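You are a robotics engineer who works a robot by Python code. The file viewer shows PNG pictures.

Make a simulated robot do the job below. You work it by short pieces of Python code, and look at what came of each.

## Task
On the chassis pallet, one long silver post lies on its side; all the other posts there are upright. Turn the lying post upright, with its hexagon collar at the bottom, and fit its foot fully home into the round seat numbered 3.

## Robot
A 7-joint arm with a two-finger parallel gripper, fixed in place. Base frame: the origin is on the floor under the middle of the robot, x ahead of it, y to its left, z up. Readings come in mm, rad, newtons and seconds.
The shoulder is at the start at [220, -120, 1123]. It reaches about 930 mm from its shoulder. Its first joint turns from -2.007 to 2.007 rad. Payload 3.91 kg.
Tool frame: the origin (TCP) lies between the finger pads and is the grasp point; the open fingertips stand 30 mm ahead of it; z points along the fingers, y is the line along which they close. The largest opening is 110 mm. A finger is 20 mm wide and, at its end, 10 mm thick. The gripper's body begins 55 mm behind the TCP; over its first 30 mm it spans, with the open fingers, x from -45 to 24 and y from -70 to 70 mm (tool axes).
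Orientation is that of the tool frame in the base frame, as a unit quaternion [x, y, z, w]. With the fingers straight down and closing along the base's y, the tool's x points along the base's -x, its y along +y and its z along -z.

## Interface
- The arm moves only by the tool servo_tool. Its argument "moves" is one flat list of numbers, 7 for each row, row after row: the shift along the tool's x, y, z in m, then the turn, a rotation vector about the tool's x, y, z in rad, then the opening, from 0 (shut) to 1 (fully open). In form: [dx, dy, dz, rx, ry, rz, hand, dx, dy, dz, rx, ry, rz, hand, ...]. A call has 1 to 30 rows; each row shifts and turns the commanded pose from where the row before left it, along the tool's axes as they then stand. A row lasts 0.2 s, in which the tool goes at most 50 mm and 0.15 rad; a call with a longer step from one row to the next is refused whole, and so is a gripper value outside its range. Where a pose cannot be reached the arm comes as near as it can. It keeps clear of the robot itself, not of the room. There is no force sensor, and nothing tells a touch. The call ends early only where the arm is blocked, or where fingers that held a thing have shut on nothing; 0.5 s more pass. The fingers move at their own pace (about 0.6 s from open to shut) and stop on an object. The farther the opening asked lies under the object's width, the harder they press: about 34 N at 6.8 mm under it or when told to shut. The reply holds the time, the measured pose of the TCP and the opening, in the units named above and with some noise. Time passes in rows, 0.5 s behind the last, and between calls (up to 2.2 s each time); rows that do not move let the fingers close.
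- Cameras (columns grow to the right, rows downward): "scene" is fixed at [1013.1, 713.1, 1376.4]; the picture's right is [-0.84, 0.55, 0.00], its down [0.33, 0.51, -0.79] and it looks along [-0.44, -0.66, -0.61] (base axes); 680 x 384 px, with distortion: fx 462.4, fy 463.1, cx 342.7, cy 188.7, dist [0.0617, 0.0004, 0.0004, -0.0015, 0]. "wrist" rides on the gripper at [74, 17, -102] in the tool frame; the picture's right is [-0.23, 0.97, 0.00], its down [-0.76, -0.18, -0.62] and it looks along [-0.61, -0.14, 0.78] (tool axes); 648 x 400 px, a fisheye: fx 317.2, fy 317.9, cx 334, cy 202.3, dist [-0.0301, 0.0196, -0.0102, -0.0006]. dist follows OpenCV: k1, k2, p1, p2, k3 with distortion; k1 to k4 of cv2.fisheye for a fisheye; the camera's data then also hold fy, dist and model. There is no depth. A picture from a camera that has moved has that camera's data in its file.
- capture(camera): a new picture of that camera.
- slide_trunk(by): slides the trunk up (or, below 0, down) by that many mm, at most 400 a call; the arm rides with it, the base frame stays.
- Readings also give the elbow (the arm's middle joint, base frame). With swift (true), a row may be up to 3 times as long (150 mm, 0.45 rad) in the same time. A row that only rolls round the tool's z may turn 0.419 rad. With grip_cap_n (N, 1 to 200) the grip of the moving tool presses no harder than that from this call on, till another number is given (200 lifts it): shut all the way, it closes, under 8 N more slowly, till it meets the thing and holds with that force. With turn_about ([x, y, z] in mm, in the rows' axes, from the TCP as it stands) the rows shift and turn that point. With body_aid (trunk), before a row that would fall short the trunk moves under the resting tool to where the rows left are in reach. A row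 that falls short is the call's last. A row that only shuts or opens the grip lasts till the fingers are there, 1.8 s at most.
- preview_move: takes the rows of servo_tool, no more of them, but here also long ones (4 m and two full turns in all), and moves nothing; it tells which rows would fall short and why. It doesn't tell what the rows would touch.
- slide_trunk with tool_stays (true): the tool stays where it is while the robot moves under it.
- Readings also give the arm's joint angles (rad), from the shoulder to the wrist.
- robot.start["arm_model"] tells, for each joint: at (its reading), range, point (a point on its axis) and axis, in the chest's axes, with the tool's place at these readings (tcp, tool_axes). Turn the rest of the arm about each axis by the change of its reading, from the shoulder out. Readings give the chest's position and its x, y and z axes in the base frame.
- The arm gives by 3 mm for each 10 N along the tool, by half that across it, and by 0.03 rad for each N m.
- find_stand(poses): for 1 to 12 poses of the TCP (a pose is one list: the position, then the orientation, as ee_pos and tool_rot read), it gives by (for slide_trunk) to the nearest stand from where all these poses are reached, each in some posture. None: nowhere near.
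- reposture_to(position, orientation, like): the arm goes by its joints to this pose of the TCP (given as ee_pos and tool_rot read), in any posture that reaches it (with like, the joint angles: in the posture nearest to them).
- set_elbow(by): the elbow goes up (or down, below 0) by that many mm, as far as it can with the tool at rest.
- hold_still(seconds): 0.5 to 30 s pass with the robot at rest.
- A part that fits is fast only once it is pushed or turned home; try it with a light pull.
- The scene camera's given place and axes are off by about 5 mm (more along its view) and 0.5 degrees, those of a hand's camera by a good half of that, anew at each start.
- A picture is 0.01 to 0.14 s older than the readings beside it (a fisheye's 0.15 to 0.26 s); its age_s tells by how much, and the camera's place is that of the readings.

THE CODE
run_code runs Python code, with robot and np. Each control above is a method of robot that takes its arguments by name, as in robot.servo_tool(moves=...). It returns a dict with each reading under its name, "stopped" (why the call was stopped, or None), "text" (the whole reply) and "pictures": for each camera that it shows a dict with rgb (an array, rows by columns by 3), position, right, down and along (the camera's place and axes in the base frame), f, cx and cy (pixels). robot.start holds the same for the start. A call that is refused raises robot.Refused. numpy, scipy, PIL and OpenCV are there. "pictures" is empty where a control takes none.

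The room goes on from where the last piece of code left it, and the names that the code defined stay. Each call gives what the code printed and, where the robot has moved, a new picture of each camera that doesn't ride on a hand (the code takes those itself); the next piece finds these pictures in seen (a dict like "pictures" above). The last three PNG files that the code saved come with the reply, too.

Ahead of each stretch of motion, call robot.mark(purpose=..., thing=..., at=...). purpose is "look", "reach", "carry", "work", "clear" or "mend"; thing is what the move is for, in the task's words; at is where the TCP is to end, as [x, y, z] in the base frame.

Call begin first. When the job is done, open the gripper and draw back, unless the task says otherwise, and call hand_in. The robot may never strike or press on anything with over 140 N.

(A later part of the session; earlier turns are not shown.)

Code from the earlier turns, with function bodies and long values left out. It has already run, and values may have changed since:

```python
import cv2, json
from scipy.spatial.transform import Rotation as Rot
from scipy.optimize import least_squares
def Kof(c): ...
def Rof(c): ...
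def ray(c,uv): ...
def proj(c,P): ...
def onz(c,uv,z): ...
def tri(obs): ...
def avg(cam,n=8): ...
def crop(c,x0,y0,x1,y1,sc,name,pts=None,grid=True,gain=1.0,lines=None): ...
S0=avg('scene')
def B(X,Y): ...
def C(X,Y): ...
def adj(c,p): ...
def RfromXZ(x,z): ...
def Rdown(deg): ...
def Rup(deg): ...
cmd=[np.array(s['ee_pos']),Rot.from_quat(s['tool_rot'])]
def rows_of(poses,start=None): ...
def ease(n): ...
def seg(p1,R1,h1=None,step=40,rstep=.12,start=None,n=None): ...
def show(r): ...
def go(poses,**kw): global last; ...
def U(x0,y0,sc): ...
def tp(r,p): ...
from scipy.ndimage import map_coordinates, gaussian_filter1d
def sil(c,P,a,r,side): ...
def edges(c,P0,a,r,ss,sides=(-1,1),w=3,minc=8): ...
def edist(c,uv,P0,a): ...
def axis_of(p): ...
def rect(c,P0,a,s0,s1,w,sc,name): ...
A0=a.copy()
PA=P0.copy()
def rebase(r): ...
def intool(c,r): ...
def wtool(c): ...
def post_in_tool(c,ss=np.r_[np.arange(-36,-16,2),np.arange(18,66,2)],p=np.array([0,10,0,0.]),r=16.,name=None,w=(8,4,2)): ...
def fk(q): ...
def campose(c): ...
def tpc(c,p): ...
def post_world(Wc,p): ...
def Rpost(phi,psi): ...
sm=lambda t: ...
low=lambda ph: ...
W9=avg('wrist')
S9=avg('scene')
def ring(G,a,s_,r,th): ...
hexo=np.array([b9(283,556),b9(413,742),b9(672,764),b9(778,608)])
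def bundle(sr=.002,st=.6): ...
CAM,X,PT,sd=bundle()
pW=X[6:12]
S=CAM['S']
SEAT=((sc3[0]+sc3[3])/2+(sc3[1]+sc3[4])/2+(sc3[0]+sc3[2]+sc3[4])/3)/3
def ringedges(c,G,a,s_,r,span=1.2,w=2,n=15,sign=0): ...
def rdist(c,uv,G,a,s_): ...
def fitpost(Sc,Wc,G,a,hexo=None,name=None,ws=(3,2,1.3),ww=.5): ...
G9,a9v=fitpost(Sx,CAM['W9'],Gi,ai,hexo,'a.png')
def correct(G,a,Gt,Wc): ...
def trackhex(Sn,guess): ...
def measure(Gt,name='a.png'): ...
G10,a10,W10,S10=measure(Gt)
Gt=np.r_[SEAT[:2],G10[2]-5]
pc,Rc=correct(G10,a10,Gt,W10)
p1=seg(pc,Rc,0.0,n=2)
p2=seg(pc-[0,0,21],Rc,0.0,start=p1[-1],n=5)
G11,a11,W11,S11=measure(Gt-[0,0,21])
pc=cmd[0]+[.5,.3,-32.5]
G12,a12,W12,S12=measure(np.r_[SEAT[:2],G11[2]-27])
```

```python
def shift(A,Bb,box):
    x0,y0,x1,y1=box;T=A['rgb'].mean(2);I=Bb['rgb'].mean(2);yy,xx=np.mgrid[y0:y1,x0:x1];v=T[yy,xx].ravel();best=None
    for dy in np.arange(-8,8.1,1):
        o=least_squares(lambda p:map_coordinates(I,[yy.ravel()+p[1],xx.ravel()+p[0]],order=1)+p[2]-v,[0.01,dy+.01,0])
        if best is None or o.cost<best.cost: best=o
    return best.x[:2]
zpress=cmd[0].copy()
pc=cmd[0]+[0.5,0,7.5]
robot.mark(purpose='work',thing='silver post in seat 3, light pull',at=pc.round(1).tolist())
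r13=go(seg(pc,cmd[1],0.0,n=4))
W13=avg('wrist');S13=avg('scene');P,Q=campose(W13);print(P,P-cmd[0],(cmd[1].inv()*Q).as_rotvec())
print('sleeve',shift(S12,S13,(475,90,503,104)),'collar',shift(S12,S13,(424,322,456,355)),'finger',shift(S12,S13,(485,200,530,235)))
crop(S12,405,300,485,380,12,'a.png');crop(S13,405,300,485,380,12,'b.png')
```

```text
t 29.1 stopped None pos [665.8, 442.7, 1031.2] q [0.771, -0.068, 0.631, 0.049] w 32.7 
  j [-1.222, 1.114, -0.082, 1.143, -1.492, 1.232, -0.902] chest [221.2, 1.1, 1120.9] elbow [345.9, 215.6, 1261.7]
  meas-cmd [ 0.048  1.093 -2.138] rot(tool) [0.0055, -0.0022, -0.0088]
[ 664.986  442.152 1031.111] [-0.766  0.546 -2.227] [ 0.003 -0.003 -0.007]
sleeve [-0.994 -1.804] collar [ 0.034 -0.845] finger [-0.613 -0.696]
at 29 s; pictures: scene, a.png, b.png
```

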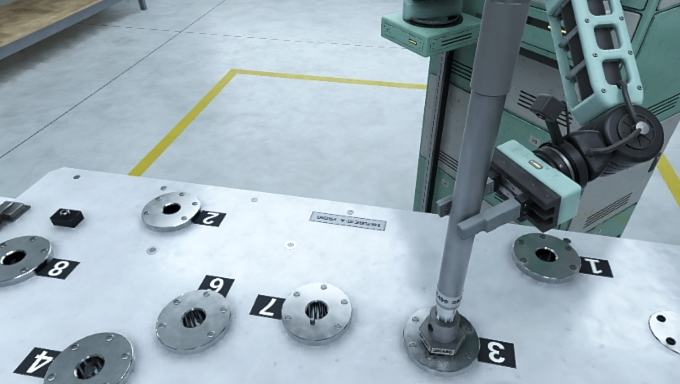

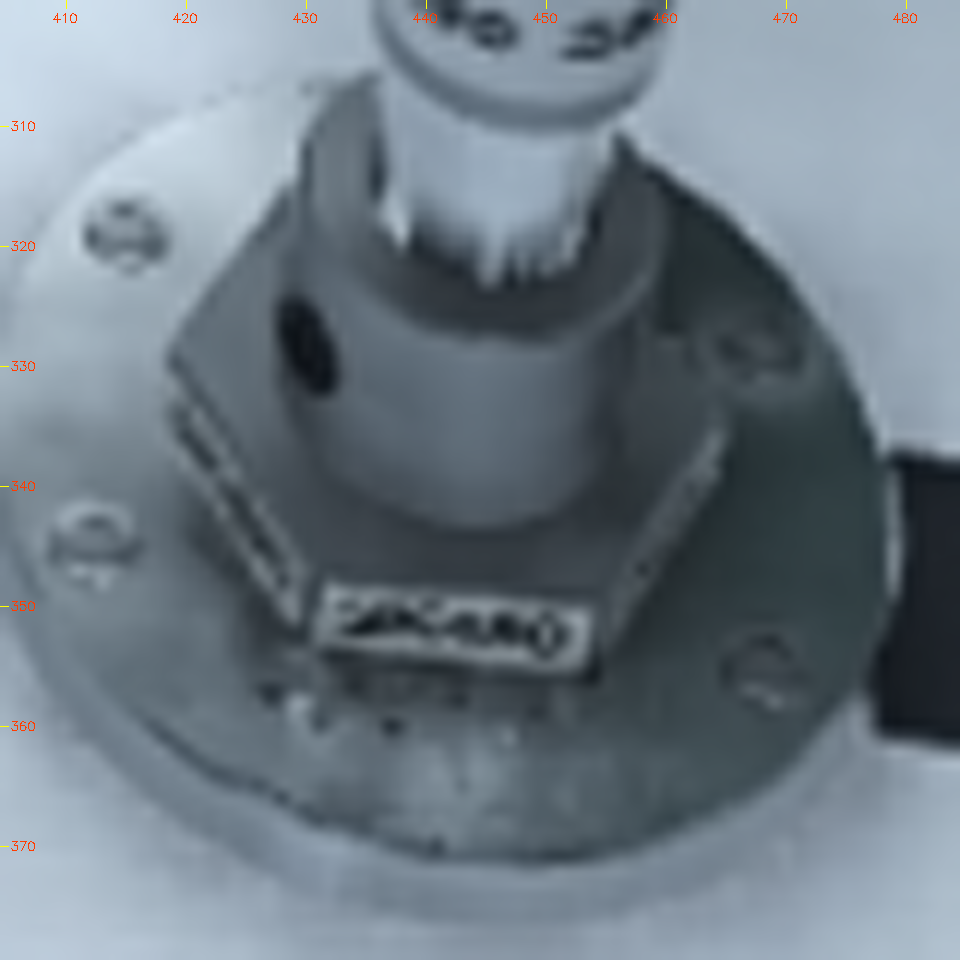

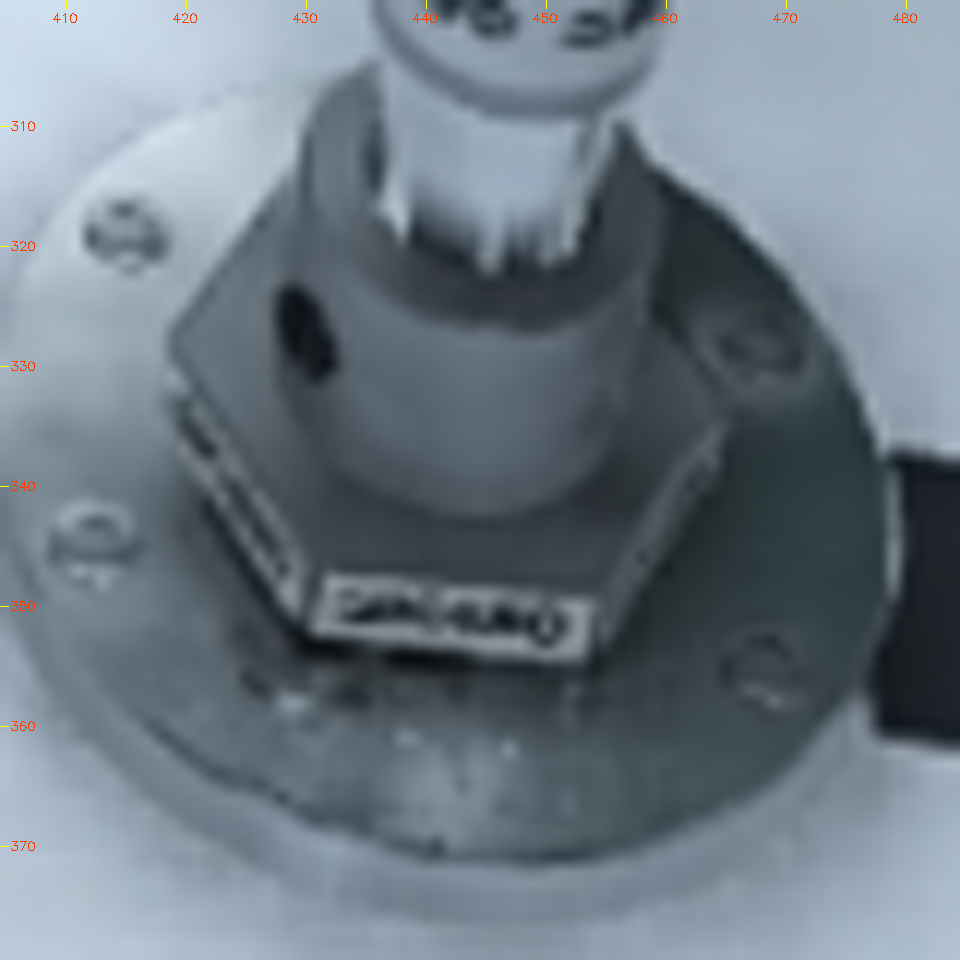

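```python
# flange top height from seat 7's hole rim (chamfer's outer edge) in several views
for nm,Sn in(('pressed',S12),('pulled',S13)):
    g=Sn['rgb'].mean(2);xs=np.arange(433,452,.5);k=np.arange(-7,12,.5)
    pr=np.array([map_coordinates(g,[351.8+(xs-442)*.095+j,xs-.15*j],order=1).mean() for j in k])
    print(nm,' '.join('%g:%d'%(j,v) for j,v in zip(k,pr)))
F=np.r_[SEAT[:2]+28*np.array([.785,.62]),793]
print('px per mm up',proj(S,F+[0,0,1])-proj(S,F))
c7=(PT['f7a']+PT['f7d'])/2
dn_=np.array([0,0,-1.])
views=[CAM['W2'],CAM['W5'],dict(S,rgb=S9['rgb']),CAM['W1']]
p=np.r_[c7,792.5,17.3]
for it in range(3):
    ER=[ringedges(c,p[:3],dn_,0,p[3],span=1.3,w=1.5,n=25,sign=1) for c in views+[CAM['W3']]]
    o=least_squares(lambda p:np.concatenate([rdist(c,e,p[:3],dn_,0)-p[3] for c,e in zip(views+[CAM['W3']],ER)]),p,loss='soft_l1',f_scale=.2);p=o.x
print('seat7 rim',p,c7,np.median(np.abs(o.fun)))
zf=p[2]
# label band on the collar, lying view (mm along the post) vs. seated height
Sc=dict(S,rgb=S0['rgb']);g=Sc['rgb'].mean(2)
v=Sc['position']-(PA+A0*197);v-=A0*(v@A0);v/=np.linalg.norm(v);n_=np.cross(A0,v)
ss=np.arange(186,210,.75)
for off,dep in((-25,17),(18,22),(0,29)):
    uv=proj(Sc,PA+ss[:,None]*A0+off*n_+dep*v);print(off,' '.join('%g:%d'%(a_,b_) for a_,b_ in zip(ss,map_coordinates(g,[uv[:,1],uv[:,0]],order=1))))
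print('collar top z',G12[2]-222.5,'flange',zf)
```

```text
pressed -7:61 -6.5:62 -6:63 -5.5:63 -5:64 -4.5:64 -4:65 -3.5:71 -3:86 -2.5:106 -2:115 -1.5:105 -1:88 -0.5:75 0:69 0.5:71 1:86 1.5:107 2:111 2.5:93 3:71 3.5:58 4:58 4.5:62 5:64 5.5:66 6:67 6.5:71 7:79 7.5:86 8:90 8.5:94 9:100 9.5:105 10:110 10.5:114 11:117 11.5:118
pulled -7:65 -6.5:66 -6:66 -5.5:66 -5:65 -4.5:66 -4:75 -3.5:98 -3:115 -2.5:113 -2:96 -1.5:78 -1:71 -0.5:71 0:85 0.5:112 1:124 1.5:106 2:72 2.5:46 3:37 3.5:41 4:50 4.5:57 5:61 5.5:64 6:66 6.5:69 7:74 7.5:81 8:88 8.5:94 9:101 9.5:107 10:110 10.5:111 11:113 11.5:115
px per mm up [ 0.079 -0.415]
seat7 rim [801.454 301.926 793.483  17.809] [801.43  301.856] 0.21649915789341279
-25 186:198 186.75:194 187.5:175 188.25:141 189:124 189.75:138 190.5:159 191.25:205 192:243 192.75:190 193.5:138 194.25:138 195:139 195.75:140 196.5:142 197.25:143 198:142 198.75:158 199.5:193 200.25:221 201:233 201.75:232 202.5:188 203.25:151 204:174 204.75:197 205.5:197 206.25:197 207:197 207.75:196 208.5:196 209.25:195
18 186:75 186.75:71 187.5:66 188.25:67 189:72 189.75:106 190.5:163 191.25:200 192:213 192.75:209 193.5:177 194.25:154 195:149 195.75:146 196.5:172 197.25:197 198:168 198.75:139 199.5:176 200.25:217 201:218 201.75:206 202.5:168 203.25:118 204:82 204.75:57 205.5:46 206.25:48 207:50 207.75:52 208.5:53 209.25:53
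0 186:82 186.75:78 187.5:69 188.25:49 189:44 189.75:92 190.5:141 191.25:184 192:225 192.75:185 193.5:145 194.25:138 195:138 195.75:112 196.5:77 197.25:88 198:121 198.75:140 199.5:146 200.25:165 201:203 201.75:203 202.5:146 203.25:99 204:75 204.75:55 205.5:57 206.25:58 207:60 207.75:63 208.5:64 209.25:65
collar top z 806.8911613905677 flange 793.4834163531759
at 29 s; pictures: none, as the robot has not moved
```

```python
robot.mark(purpose='work',thing='silver post, lift clear of seat 3 to press it home again',at=(cmd[0]+[0,0,48]).round(1).tolist())
r14=go(seg(cmd[0]+[0,0.4,4],cmd[1],0.0,n=1))
W14=avg('wrist');S14=avg('scene');P,Q=campose(W14);print(P,P-cmd[0])
sh=shift(S12,S14,(475,90,503,104));print('sleeve',sh)
if sh[1]<-4.8:
    r15=go(seg(cmd[0]+[0,0.3,44],cmd[1],0.0,n=5))
    G15,a15,W15,S15=measure(np.r_[SEAT[:2],G12[2]+50.5])
```

```text
t 29.6 stopped None pos [664.0, 443.6, 1037.0] q [0.771, -0.069, 0.631, 0.05] w 32.7 
  j [-1.223, 1.105, -0.082, 1.148, -1.491, 1.234, -0.908] chest [221.1, 1.0, 1121.0] elbow [346.0, 216.4, 1260.3]
  meas-cmd [-1.752  1.593 -0.338] rot(tool) [0.0027, -0.0022, -0.0085]
[ 663.368  442.277 1036.073] [-2.384  0.271 -1.265]
sleeve [ 0.399 -6.873]
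t 31.0 stopped None pos [666.8, 443.4, 1080.5] q [0.77, -0.07, 0.632, 0.05] w 32.7 
  j [-1.204, 1.033, -0.049, 1.154, -1.499, 1.251, -0.974] chest [221.2, 1.1, 1120.7] elbow [342.9, 204.7, 1284.1]
  meas-cmd [ 1.048  1.093 -0.838] rot(tool) [0.0014, 0.0005, -0.0067]
G [ 675.116  443.099 1080.346] a [0.0001, 0.0042, -1.0] r [16.346 16.754  0.455 -0.692 32.743] 160 110 0.142143933669729 
  G-seat [  0.481  -0.573 286.266] tip-seat [0.503 0.633 0.768]
  tcp [ 665.481  443.079 1078.794] tcp-cmd [-0.272  0.772 -2.544] [0.0005, -0.0026, -0.0059] G in tool [ 3.389 -1.697  8.993] a in tool [-0.9801, 0.0079, 0.1984]
at 31 s; pictures: scene, a.png, za.png
```

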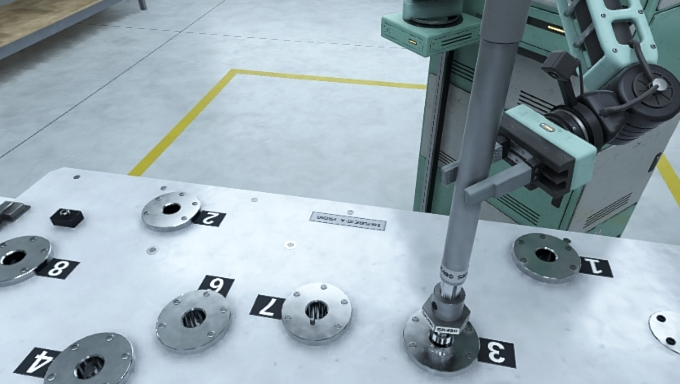

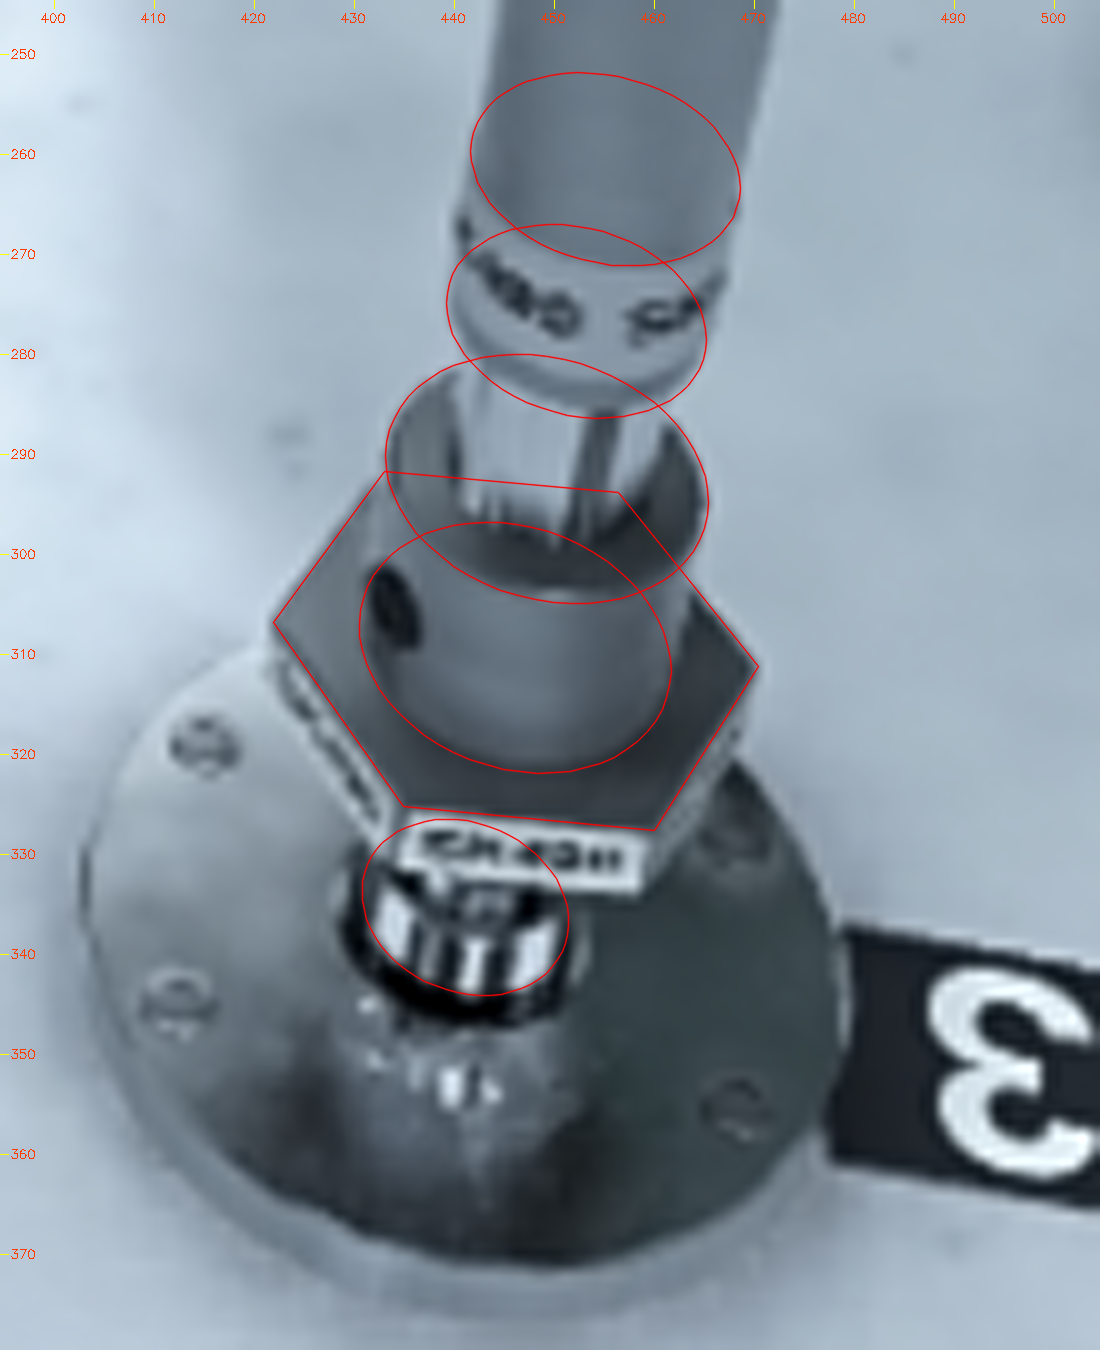

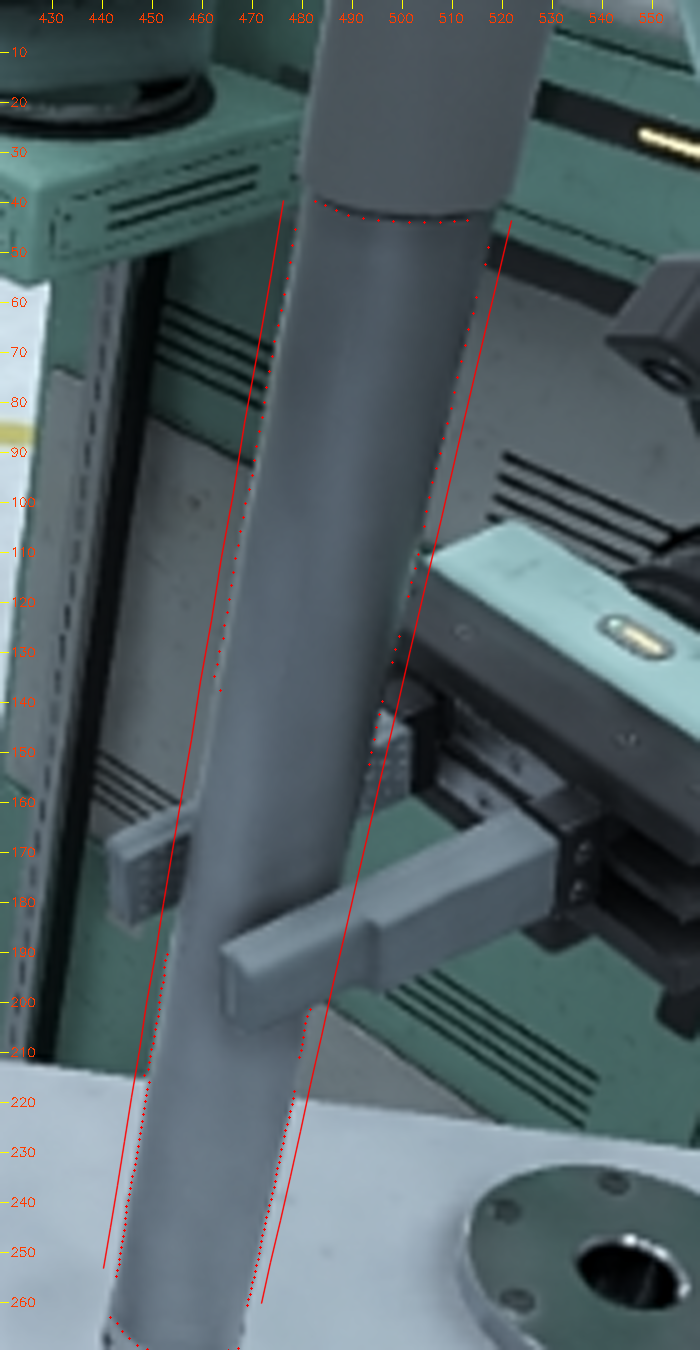

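```python
pc,Rc=correct(G15,a15*[.7,.7,1],np.r_[SEAT[:2]+[.2,-.1],G15[2]-6],W15)
pe=np.r_[pc[:2],1022.3]
robot.mark(purpose='work',thing='silver post home into seat 3',at=pe.round(1).tolist())
zs=[pc[2]-7,pc[2]-15,pc[2]-24,pc[2]-32,1037,1032.5,1029,1026,1023.8,1022.3]
r16=go(seg(pc,Rc,0.0,n=2)+[(np.r_[pc[:2],z],Rc,0.0) for z in zs])
G16,a16,W16,S16=measure(np.r_[SEAT[:2],G12[2]])
print('sleeve',shift(S12,S16,(475,90,503,104)),'collar',shift(S12,S16,(424,322,456,355)),'finger',shift(S12,S16,(485,200,530,235)))
crop(S16,405,300,485,380,12,'a.png')
```

```text
t 33.5 stopped None pos [664.9, 444.2, 1028.9] q [0.77, -0.07, 0.633, 0.051] w 32.7 
  j [-1.215, 1.124, -0.065, 1.133, -1.508, 1.246, -0.901] chest [220.7, -0.3, 1122.6] elbow [349.5, 216.6, 1254.5]
  meas-cmd [-0.572  1.426  6.6  ] rot(tool) [0.0006, 0.0018, -0.005]
G [ 673.66   444.197 1029.794] a [0.0028, -0.0009, -1.0] r [16.177 16.773  0.403 -0.694 32.055] 165 113 0.12498745853345916 
  G-seat [ -0.975   0.526 235.713] tip-seat [ -0.179   0.28  -49.786]
  tcp [ 663.944  444.172 1029.722] tcp-cmd [-1.528  1.398  7.422] [0.0009, 0.0025, -0.0057] G in tool [ 1.907 -1.694  9.376] a in tool [-0.9805, 0.0098, 0.1964]
sleeve [0.729 0.35 ] collar [0.384 0.   ] finger [1.065 0.231]
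at 34 s; pictures: scene, za.png, a.png
```

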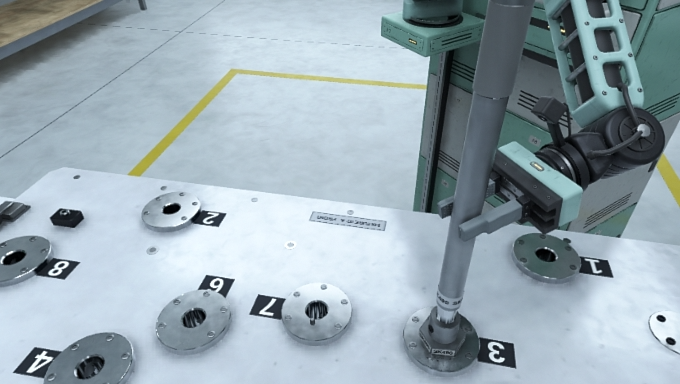

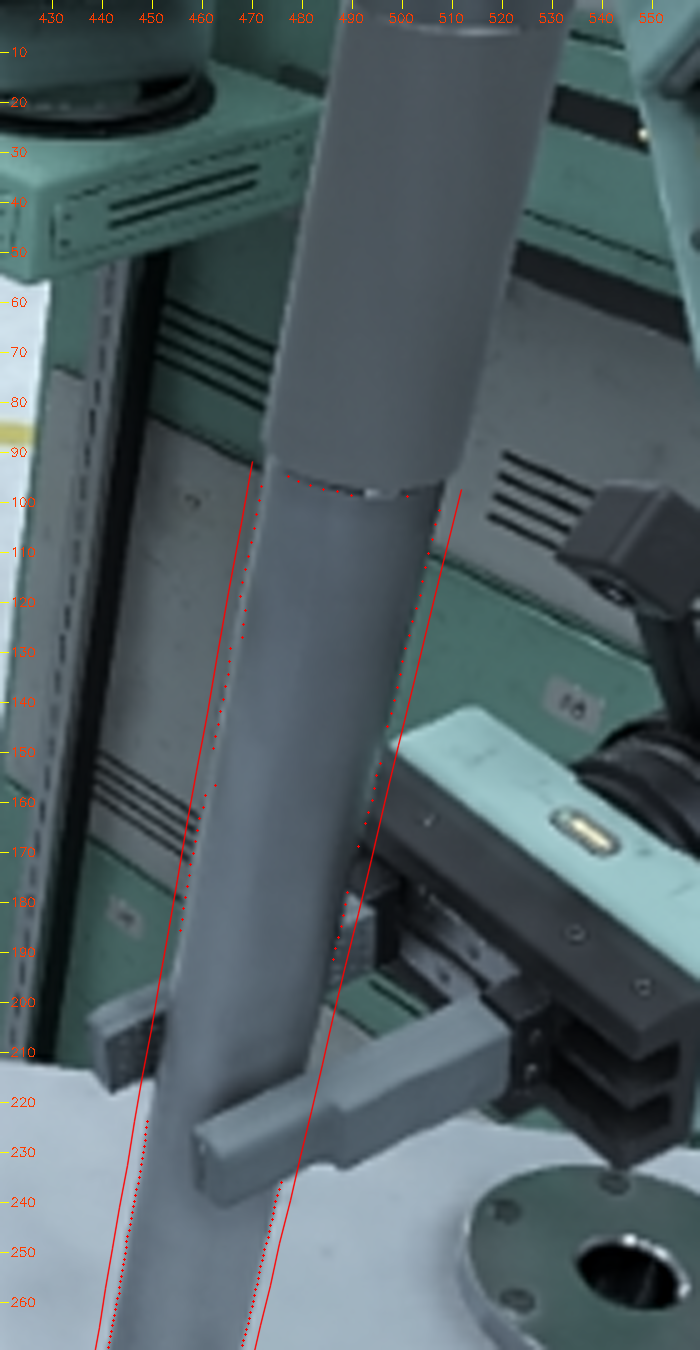

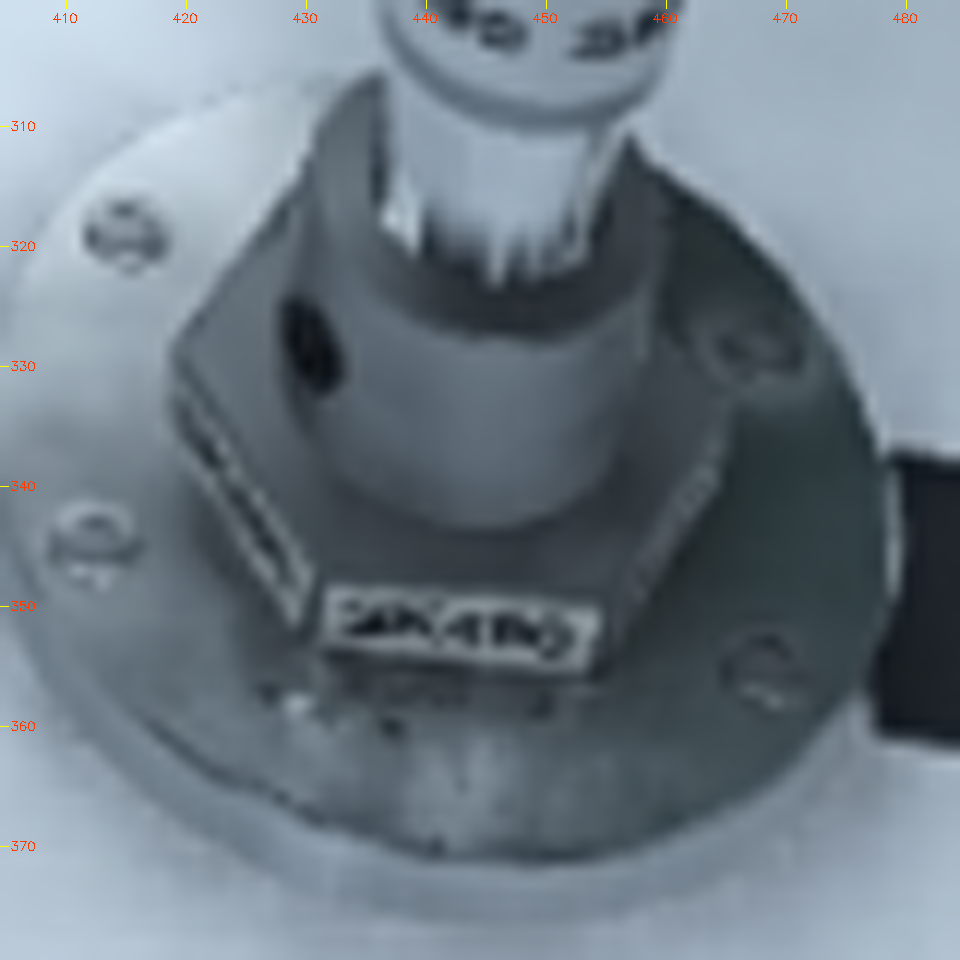

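```python
pc=np.r_[cmd[0][:2]+[.5,0],1032.5]
robot.mark(purpose='work',thing='silver post in seat 3, light pull',at=pc.round(1).tolist())
r17=go(seg(pc,cmd[1],0.0,n=4))
W17=avg('wrist');S17=avg('scene');P,Q=campose(W17);print(P,P-cmd[0],(cmd[1].inv()*Q).as_rotvec())
print('sleeve',shift(S16,S17,(475,90,503,104)),'collar',shift(S16,S17,(424,322,456,355)),'label',shift(S16,S17,(437,295,460,311)))
crop(S17,405,300,485,380,12,'b.png')
```

```text
t 34.5 stopped None pos [663.9, 444.8, 1028.6] q [0.77, -0.068, 0.632, 0.051] w 32.7 
  j [-1.215, 1.121, -0.066, 1.133, -1.504, 1.244, -0.906] chest [221.4, 1.0, 1121.7] elbow [349.5, 216.6, 1254.5]
  meas-cmd [-2.072  2.026 -3.9  ] rot(tool) [0.003, 0.0004, -0.0082]
[ 664.778  445.08  1029.886] [-1.193  2.306 -2.614] [ 0.004 -0.001 -0.007]
sleeve [0.458 0.755] collar [-0.045  0.071] label [-0.096  0.327]
at 35 s; pictures: scene, b.png
```

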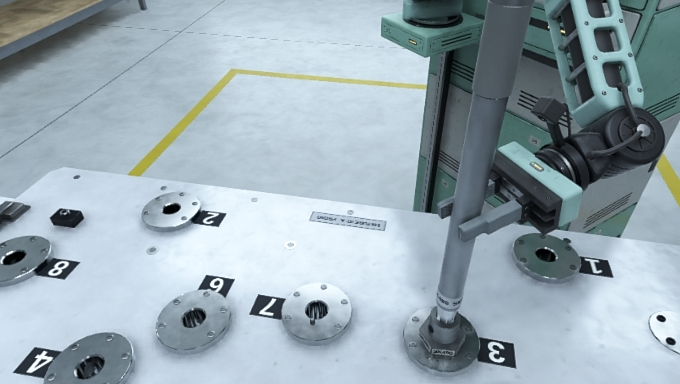

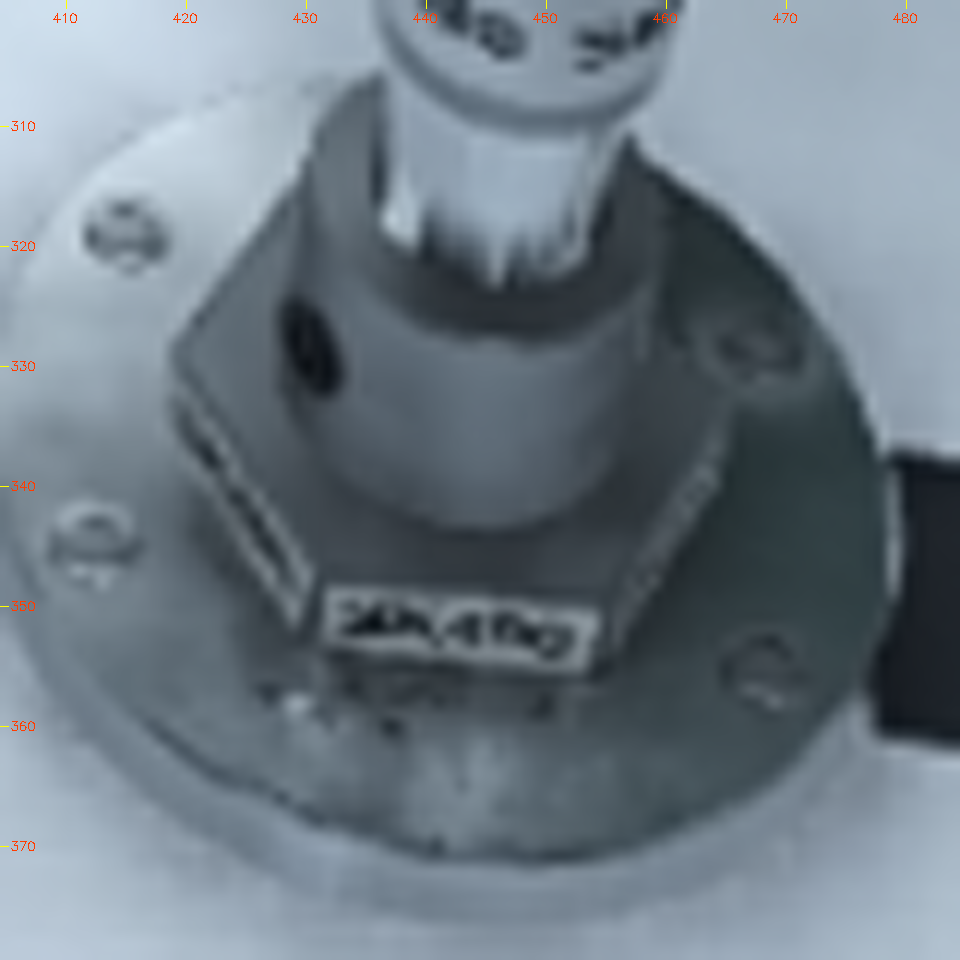

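```python
p0=cmd[0]+[0.3,-.6,-2.8];R0=cmd[1];pe=p0+R0.apply([0,0,-100])
robot.mark(purpose='clear',thing='silver post',at=pe.round(1).tolist())
op=[(p0,R0,0.0),(p0,R0,0.7)]
poses=op+seg(pe,R0,1.0,start=op[-1],n=5)
pv=robot.preview_move(moves=rows_of(poses));print(pv['text'])
if 'every row' in pv['text']:
    r18=go(poses)
    W18=avg('wrist');S18=avg('scene');Sc=dict(S,rgb=S18['rgb'])
    print('sleeve',shift(S16,S18,(475,90,503,104)),'collar',shift(S16,S18,(424,322,456,355)),'label',shift(S16,S18,(437,295,460,311)))
    hx=trackhex(S18,proj(Sc,ring(G16,a16,222.5,32.9,-.698+np.arange(4)*np.pi/3)).mean(0))
    fitpost(Sc,adj(adj(W18,pW),X[44:50]),G16,a16,hx)
    crop(S18,405,300,485,380,12,'a.png');crop(S18,0,0,680,384,2.5,'b.png');crop(W18,0,0,648,400,2.2,'c.png')
```

```text
every row is in reach
t 37.6 stopped None pos [570.7, 461.1, 1046.7] q [0.771, -0.069, 0.632, 0.048] w 109.4 
  j [-1.353, 1.052, -0.042, 1.229, -1.438, 1.365, -0.869] chest [220.1, 0.2, 1121.5] elbow [297.3, 224.0, 1278.9]
  meas-cmd [ 1.047  2.176 -2.603] rot(tool) [0.0064, -0.0014, -0.003]
sleeve [ 4.682 -5.933] collar [0.047 0.357] label [-0.247  0.93 ]
G [ 678.071  447.241 1031.23 ] a [-0.0114, -0.0088, -0.9999] r [16.051 16.506  1.436 -0.693 32.474] 165 130 0.19316385062587216 
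  G-seat [  3.436   3.57  237.149] tip-seat [  0.192   1.05  -48.321]
at 38 s; pictures: scene, a.png, b.png, c.png
```

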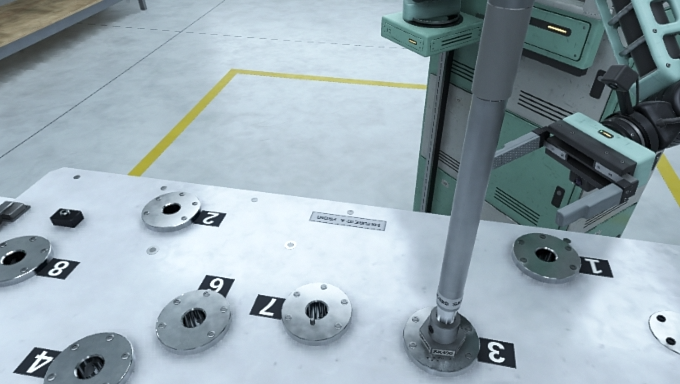

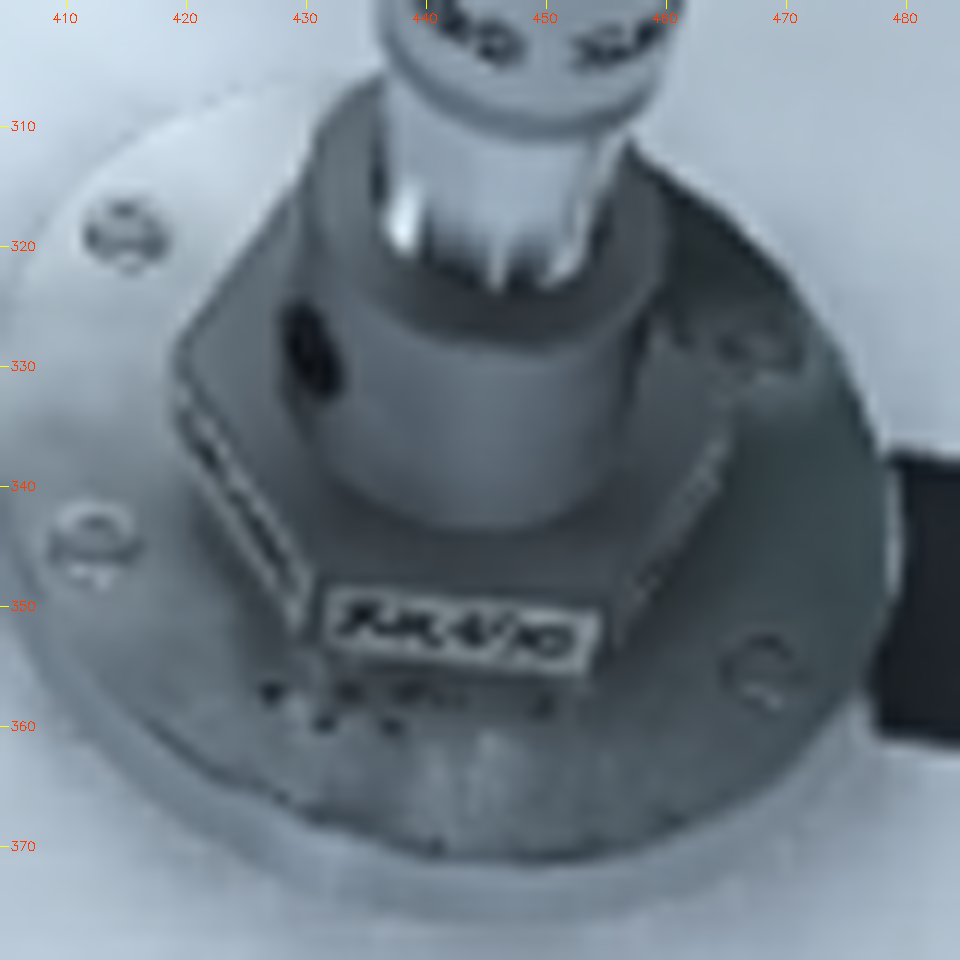

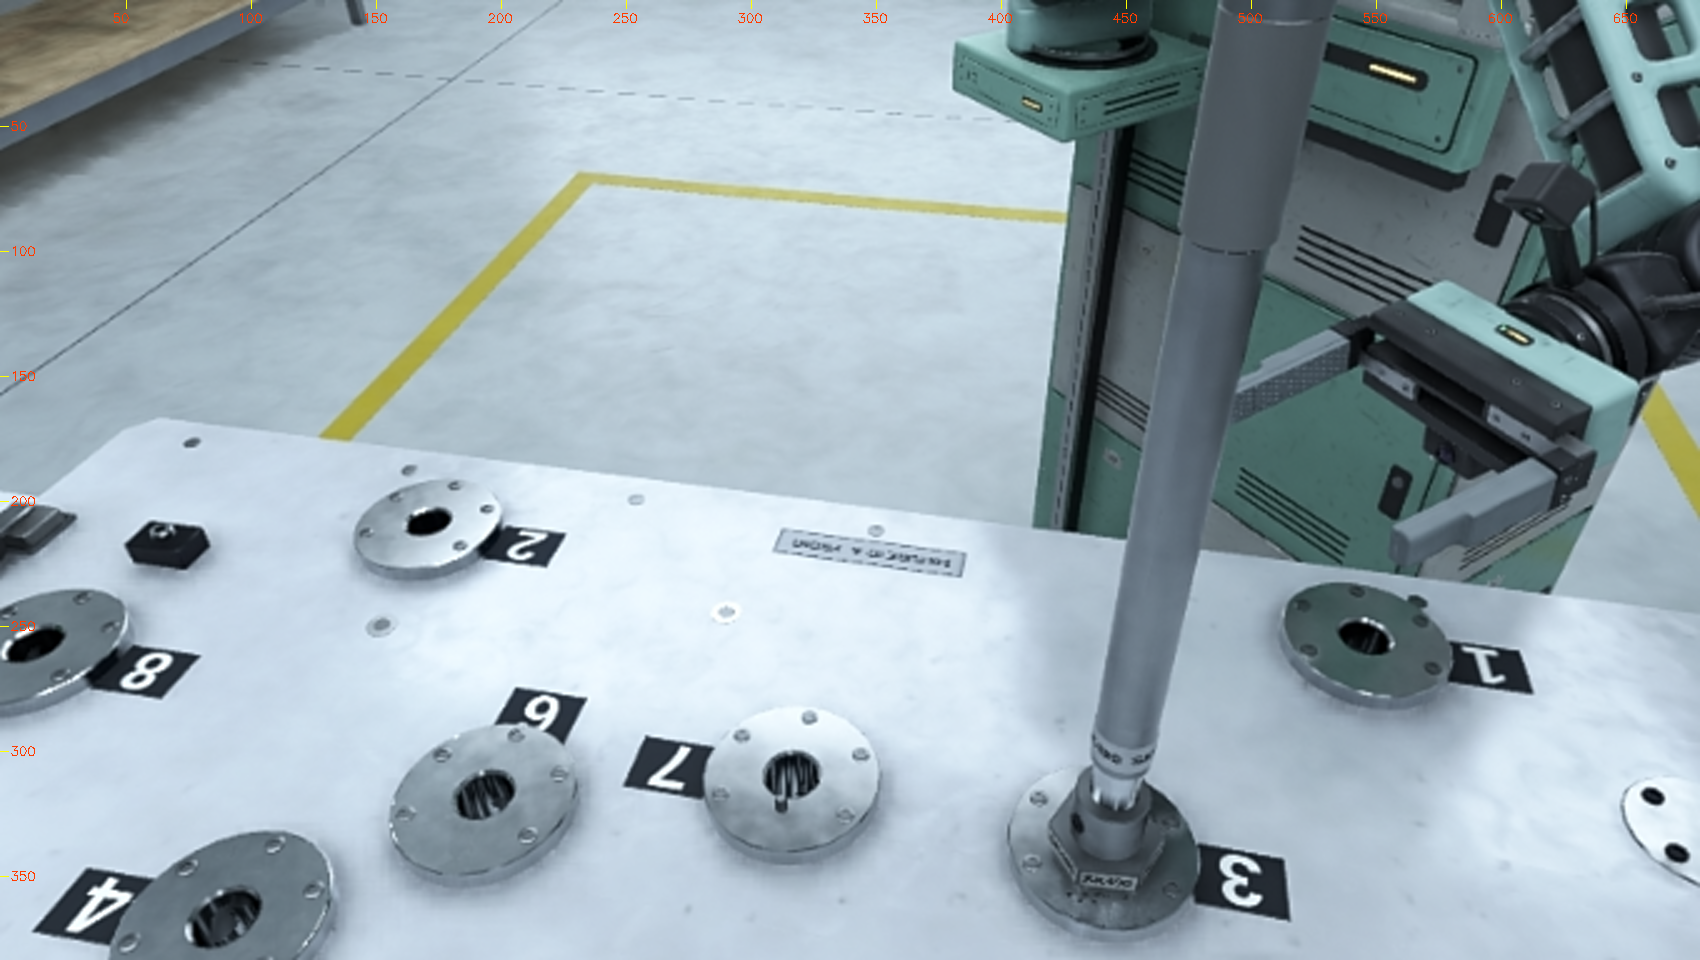

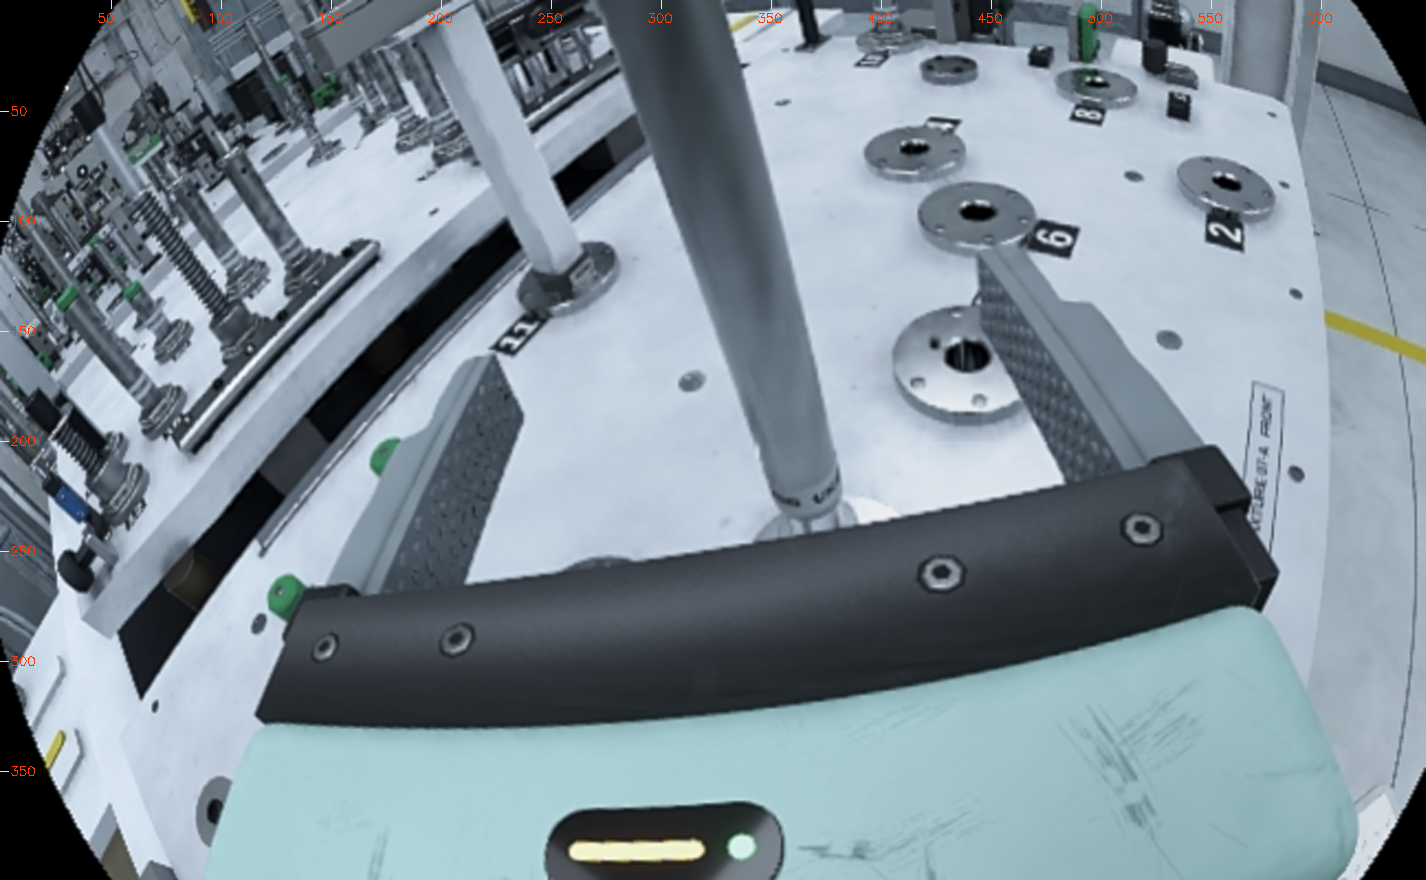

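```python
for i in range(2):
    if i: robot.hold_still(seconds=1.0)
    Wn=avg('wrist');Sn=avg('scene');Sc=dict(S,rgb=Sn['rgb'])
    print('collar',shift(S18,Sn,(424,322,456,355)),'label',shift(S18,Sn,(437,295,460,311)),'mean diff',np.abs(Sn['rgb']-S18['rgb'])[0:110,465:540].mean())
    hx=trackhex(Sn,proj(Sc,ring(G16,a16,222.5,32.9,-.698+np.arange(4)*np.pi/3)).mean(0))
    Gn,an=fitpost(Sc,adj(adj(Wn,pW),X[44:50]),G16+[2,1.5,0],np.array([-.005,-.004,-1]),hx,'a.png',ws=(4,3,2,1.3))
    g=Sn['rgb'].mean(2);xs=np.arange(433,452,.5);k=np.arange(-4,8,.5)
    print(' '.join('%g:%d'%(j,map_coordinates(g,[351.8+(xs-442)*.095+j,xs-.15*j],order=1).mean()) for j in k))
```

```text
collar [-0.     0.001] label [-0.     0.001] mean diff 0.3112070707070707
G [ 678.016  447.23  1031.179] a [-0.0112, -0.0091, -0.9999] r [16.045 16.51   1.385 -0.694 32.465] 167 129 0.17280812820714786 
  G-seat [  3.381   3.558 237.098] tip-seat [  0.186   0.969 -48.372]
-4:68 -3.5:68 -3:75 -2.5:91 -2:108 -1.5:109 -1:93 -0.5:78 0:72 0.5:72 1:83 1.5:100 2:110 2.5:104 3:85 3.5:69 4:64 4.5:64 5:64 5.5:62 6:63 6.5:68 7:75 7.5:82
collar [-0.001  0.   ] label [ 0.001 -0.001] mean diff 0.38844949494949493
G [ 677.607  446.885 1030.796] a [-0.01, -0.0079, -0.9999] r [16.057 16.527  1.002 -0.696 32.424] 169 129 0.1796790292543644 
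  G-seat [  2.972   3.214 236.715] tip-seat [  0.104   0.95  -48.761]
-4:69 -3.5:68 -3:75 -2.5:91 -2:108 -1.5:109 -1:93 -0.5:78 0:72 0.5:72 1:83 1.5:100 2:111 2.5:104 3:86 3.5:69 4:64 4.5:64 5:64 5.5:62 6:64 6.5:68 7:75 7.5:82
at 39 s; pictures: scene, a.png, za.png
```

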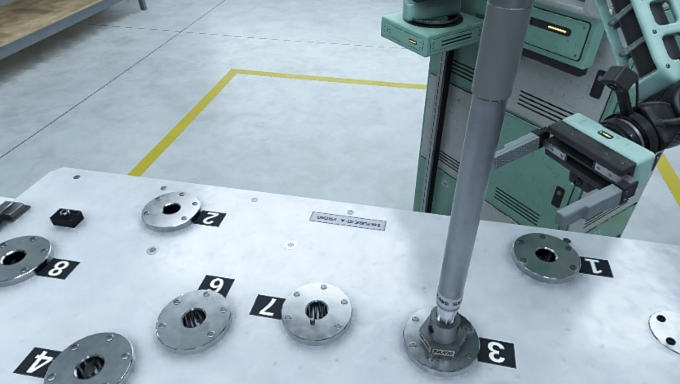

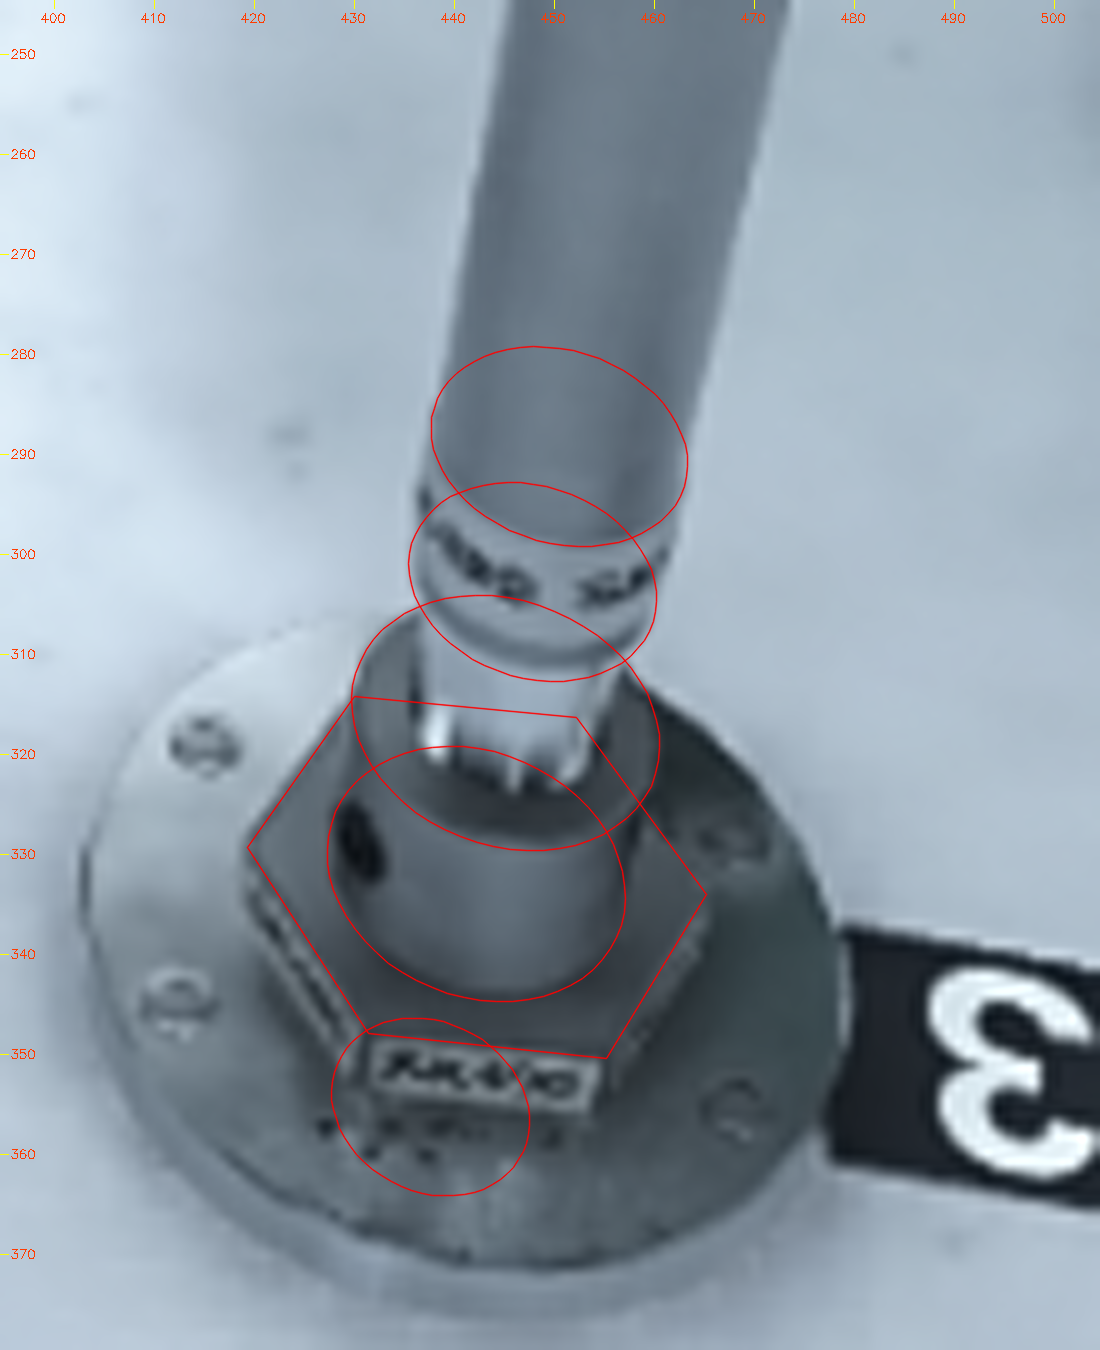

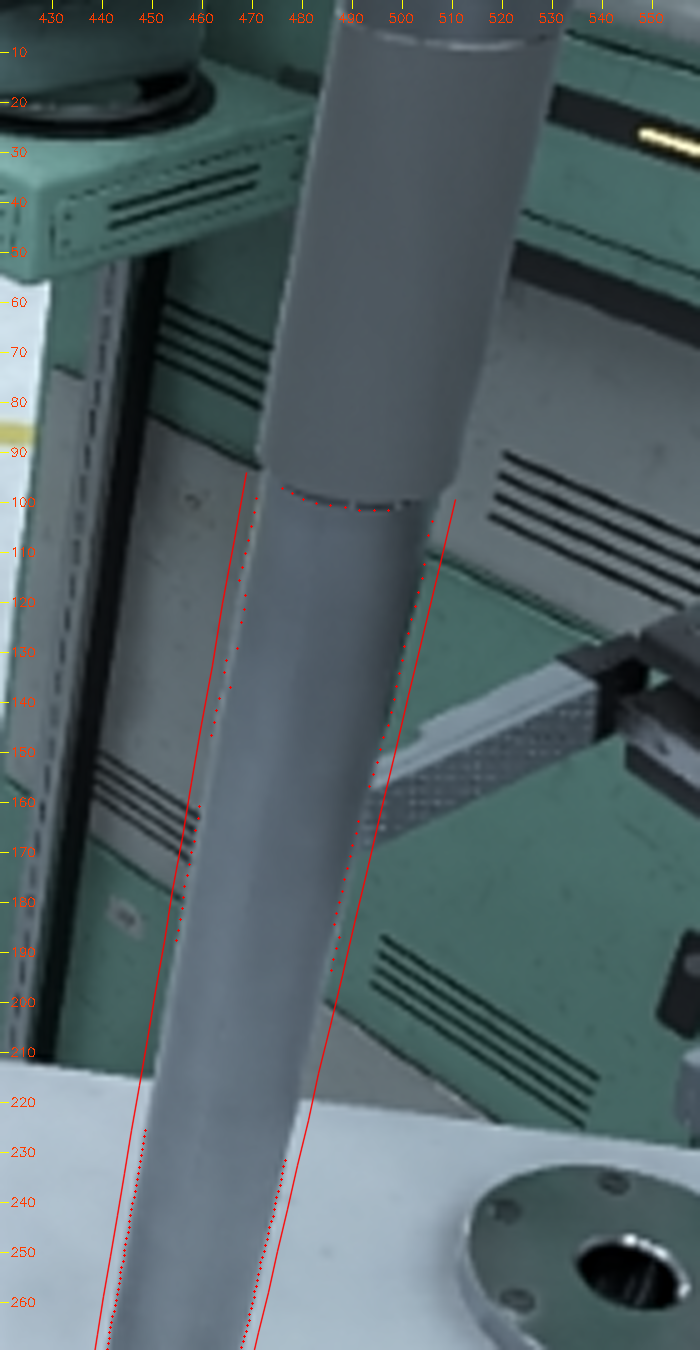

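Request:
hand_in()

```text
Handed in.
```

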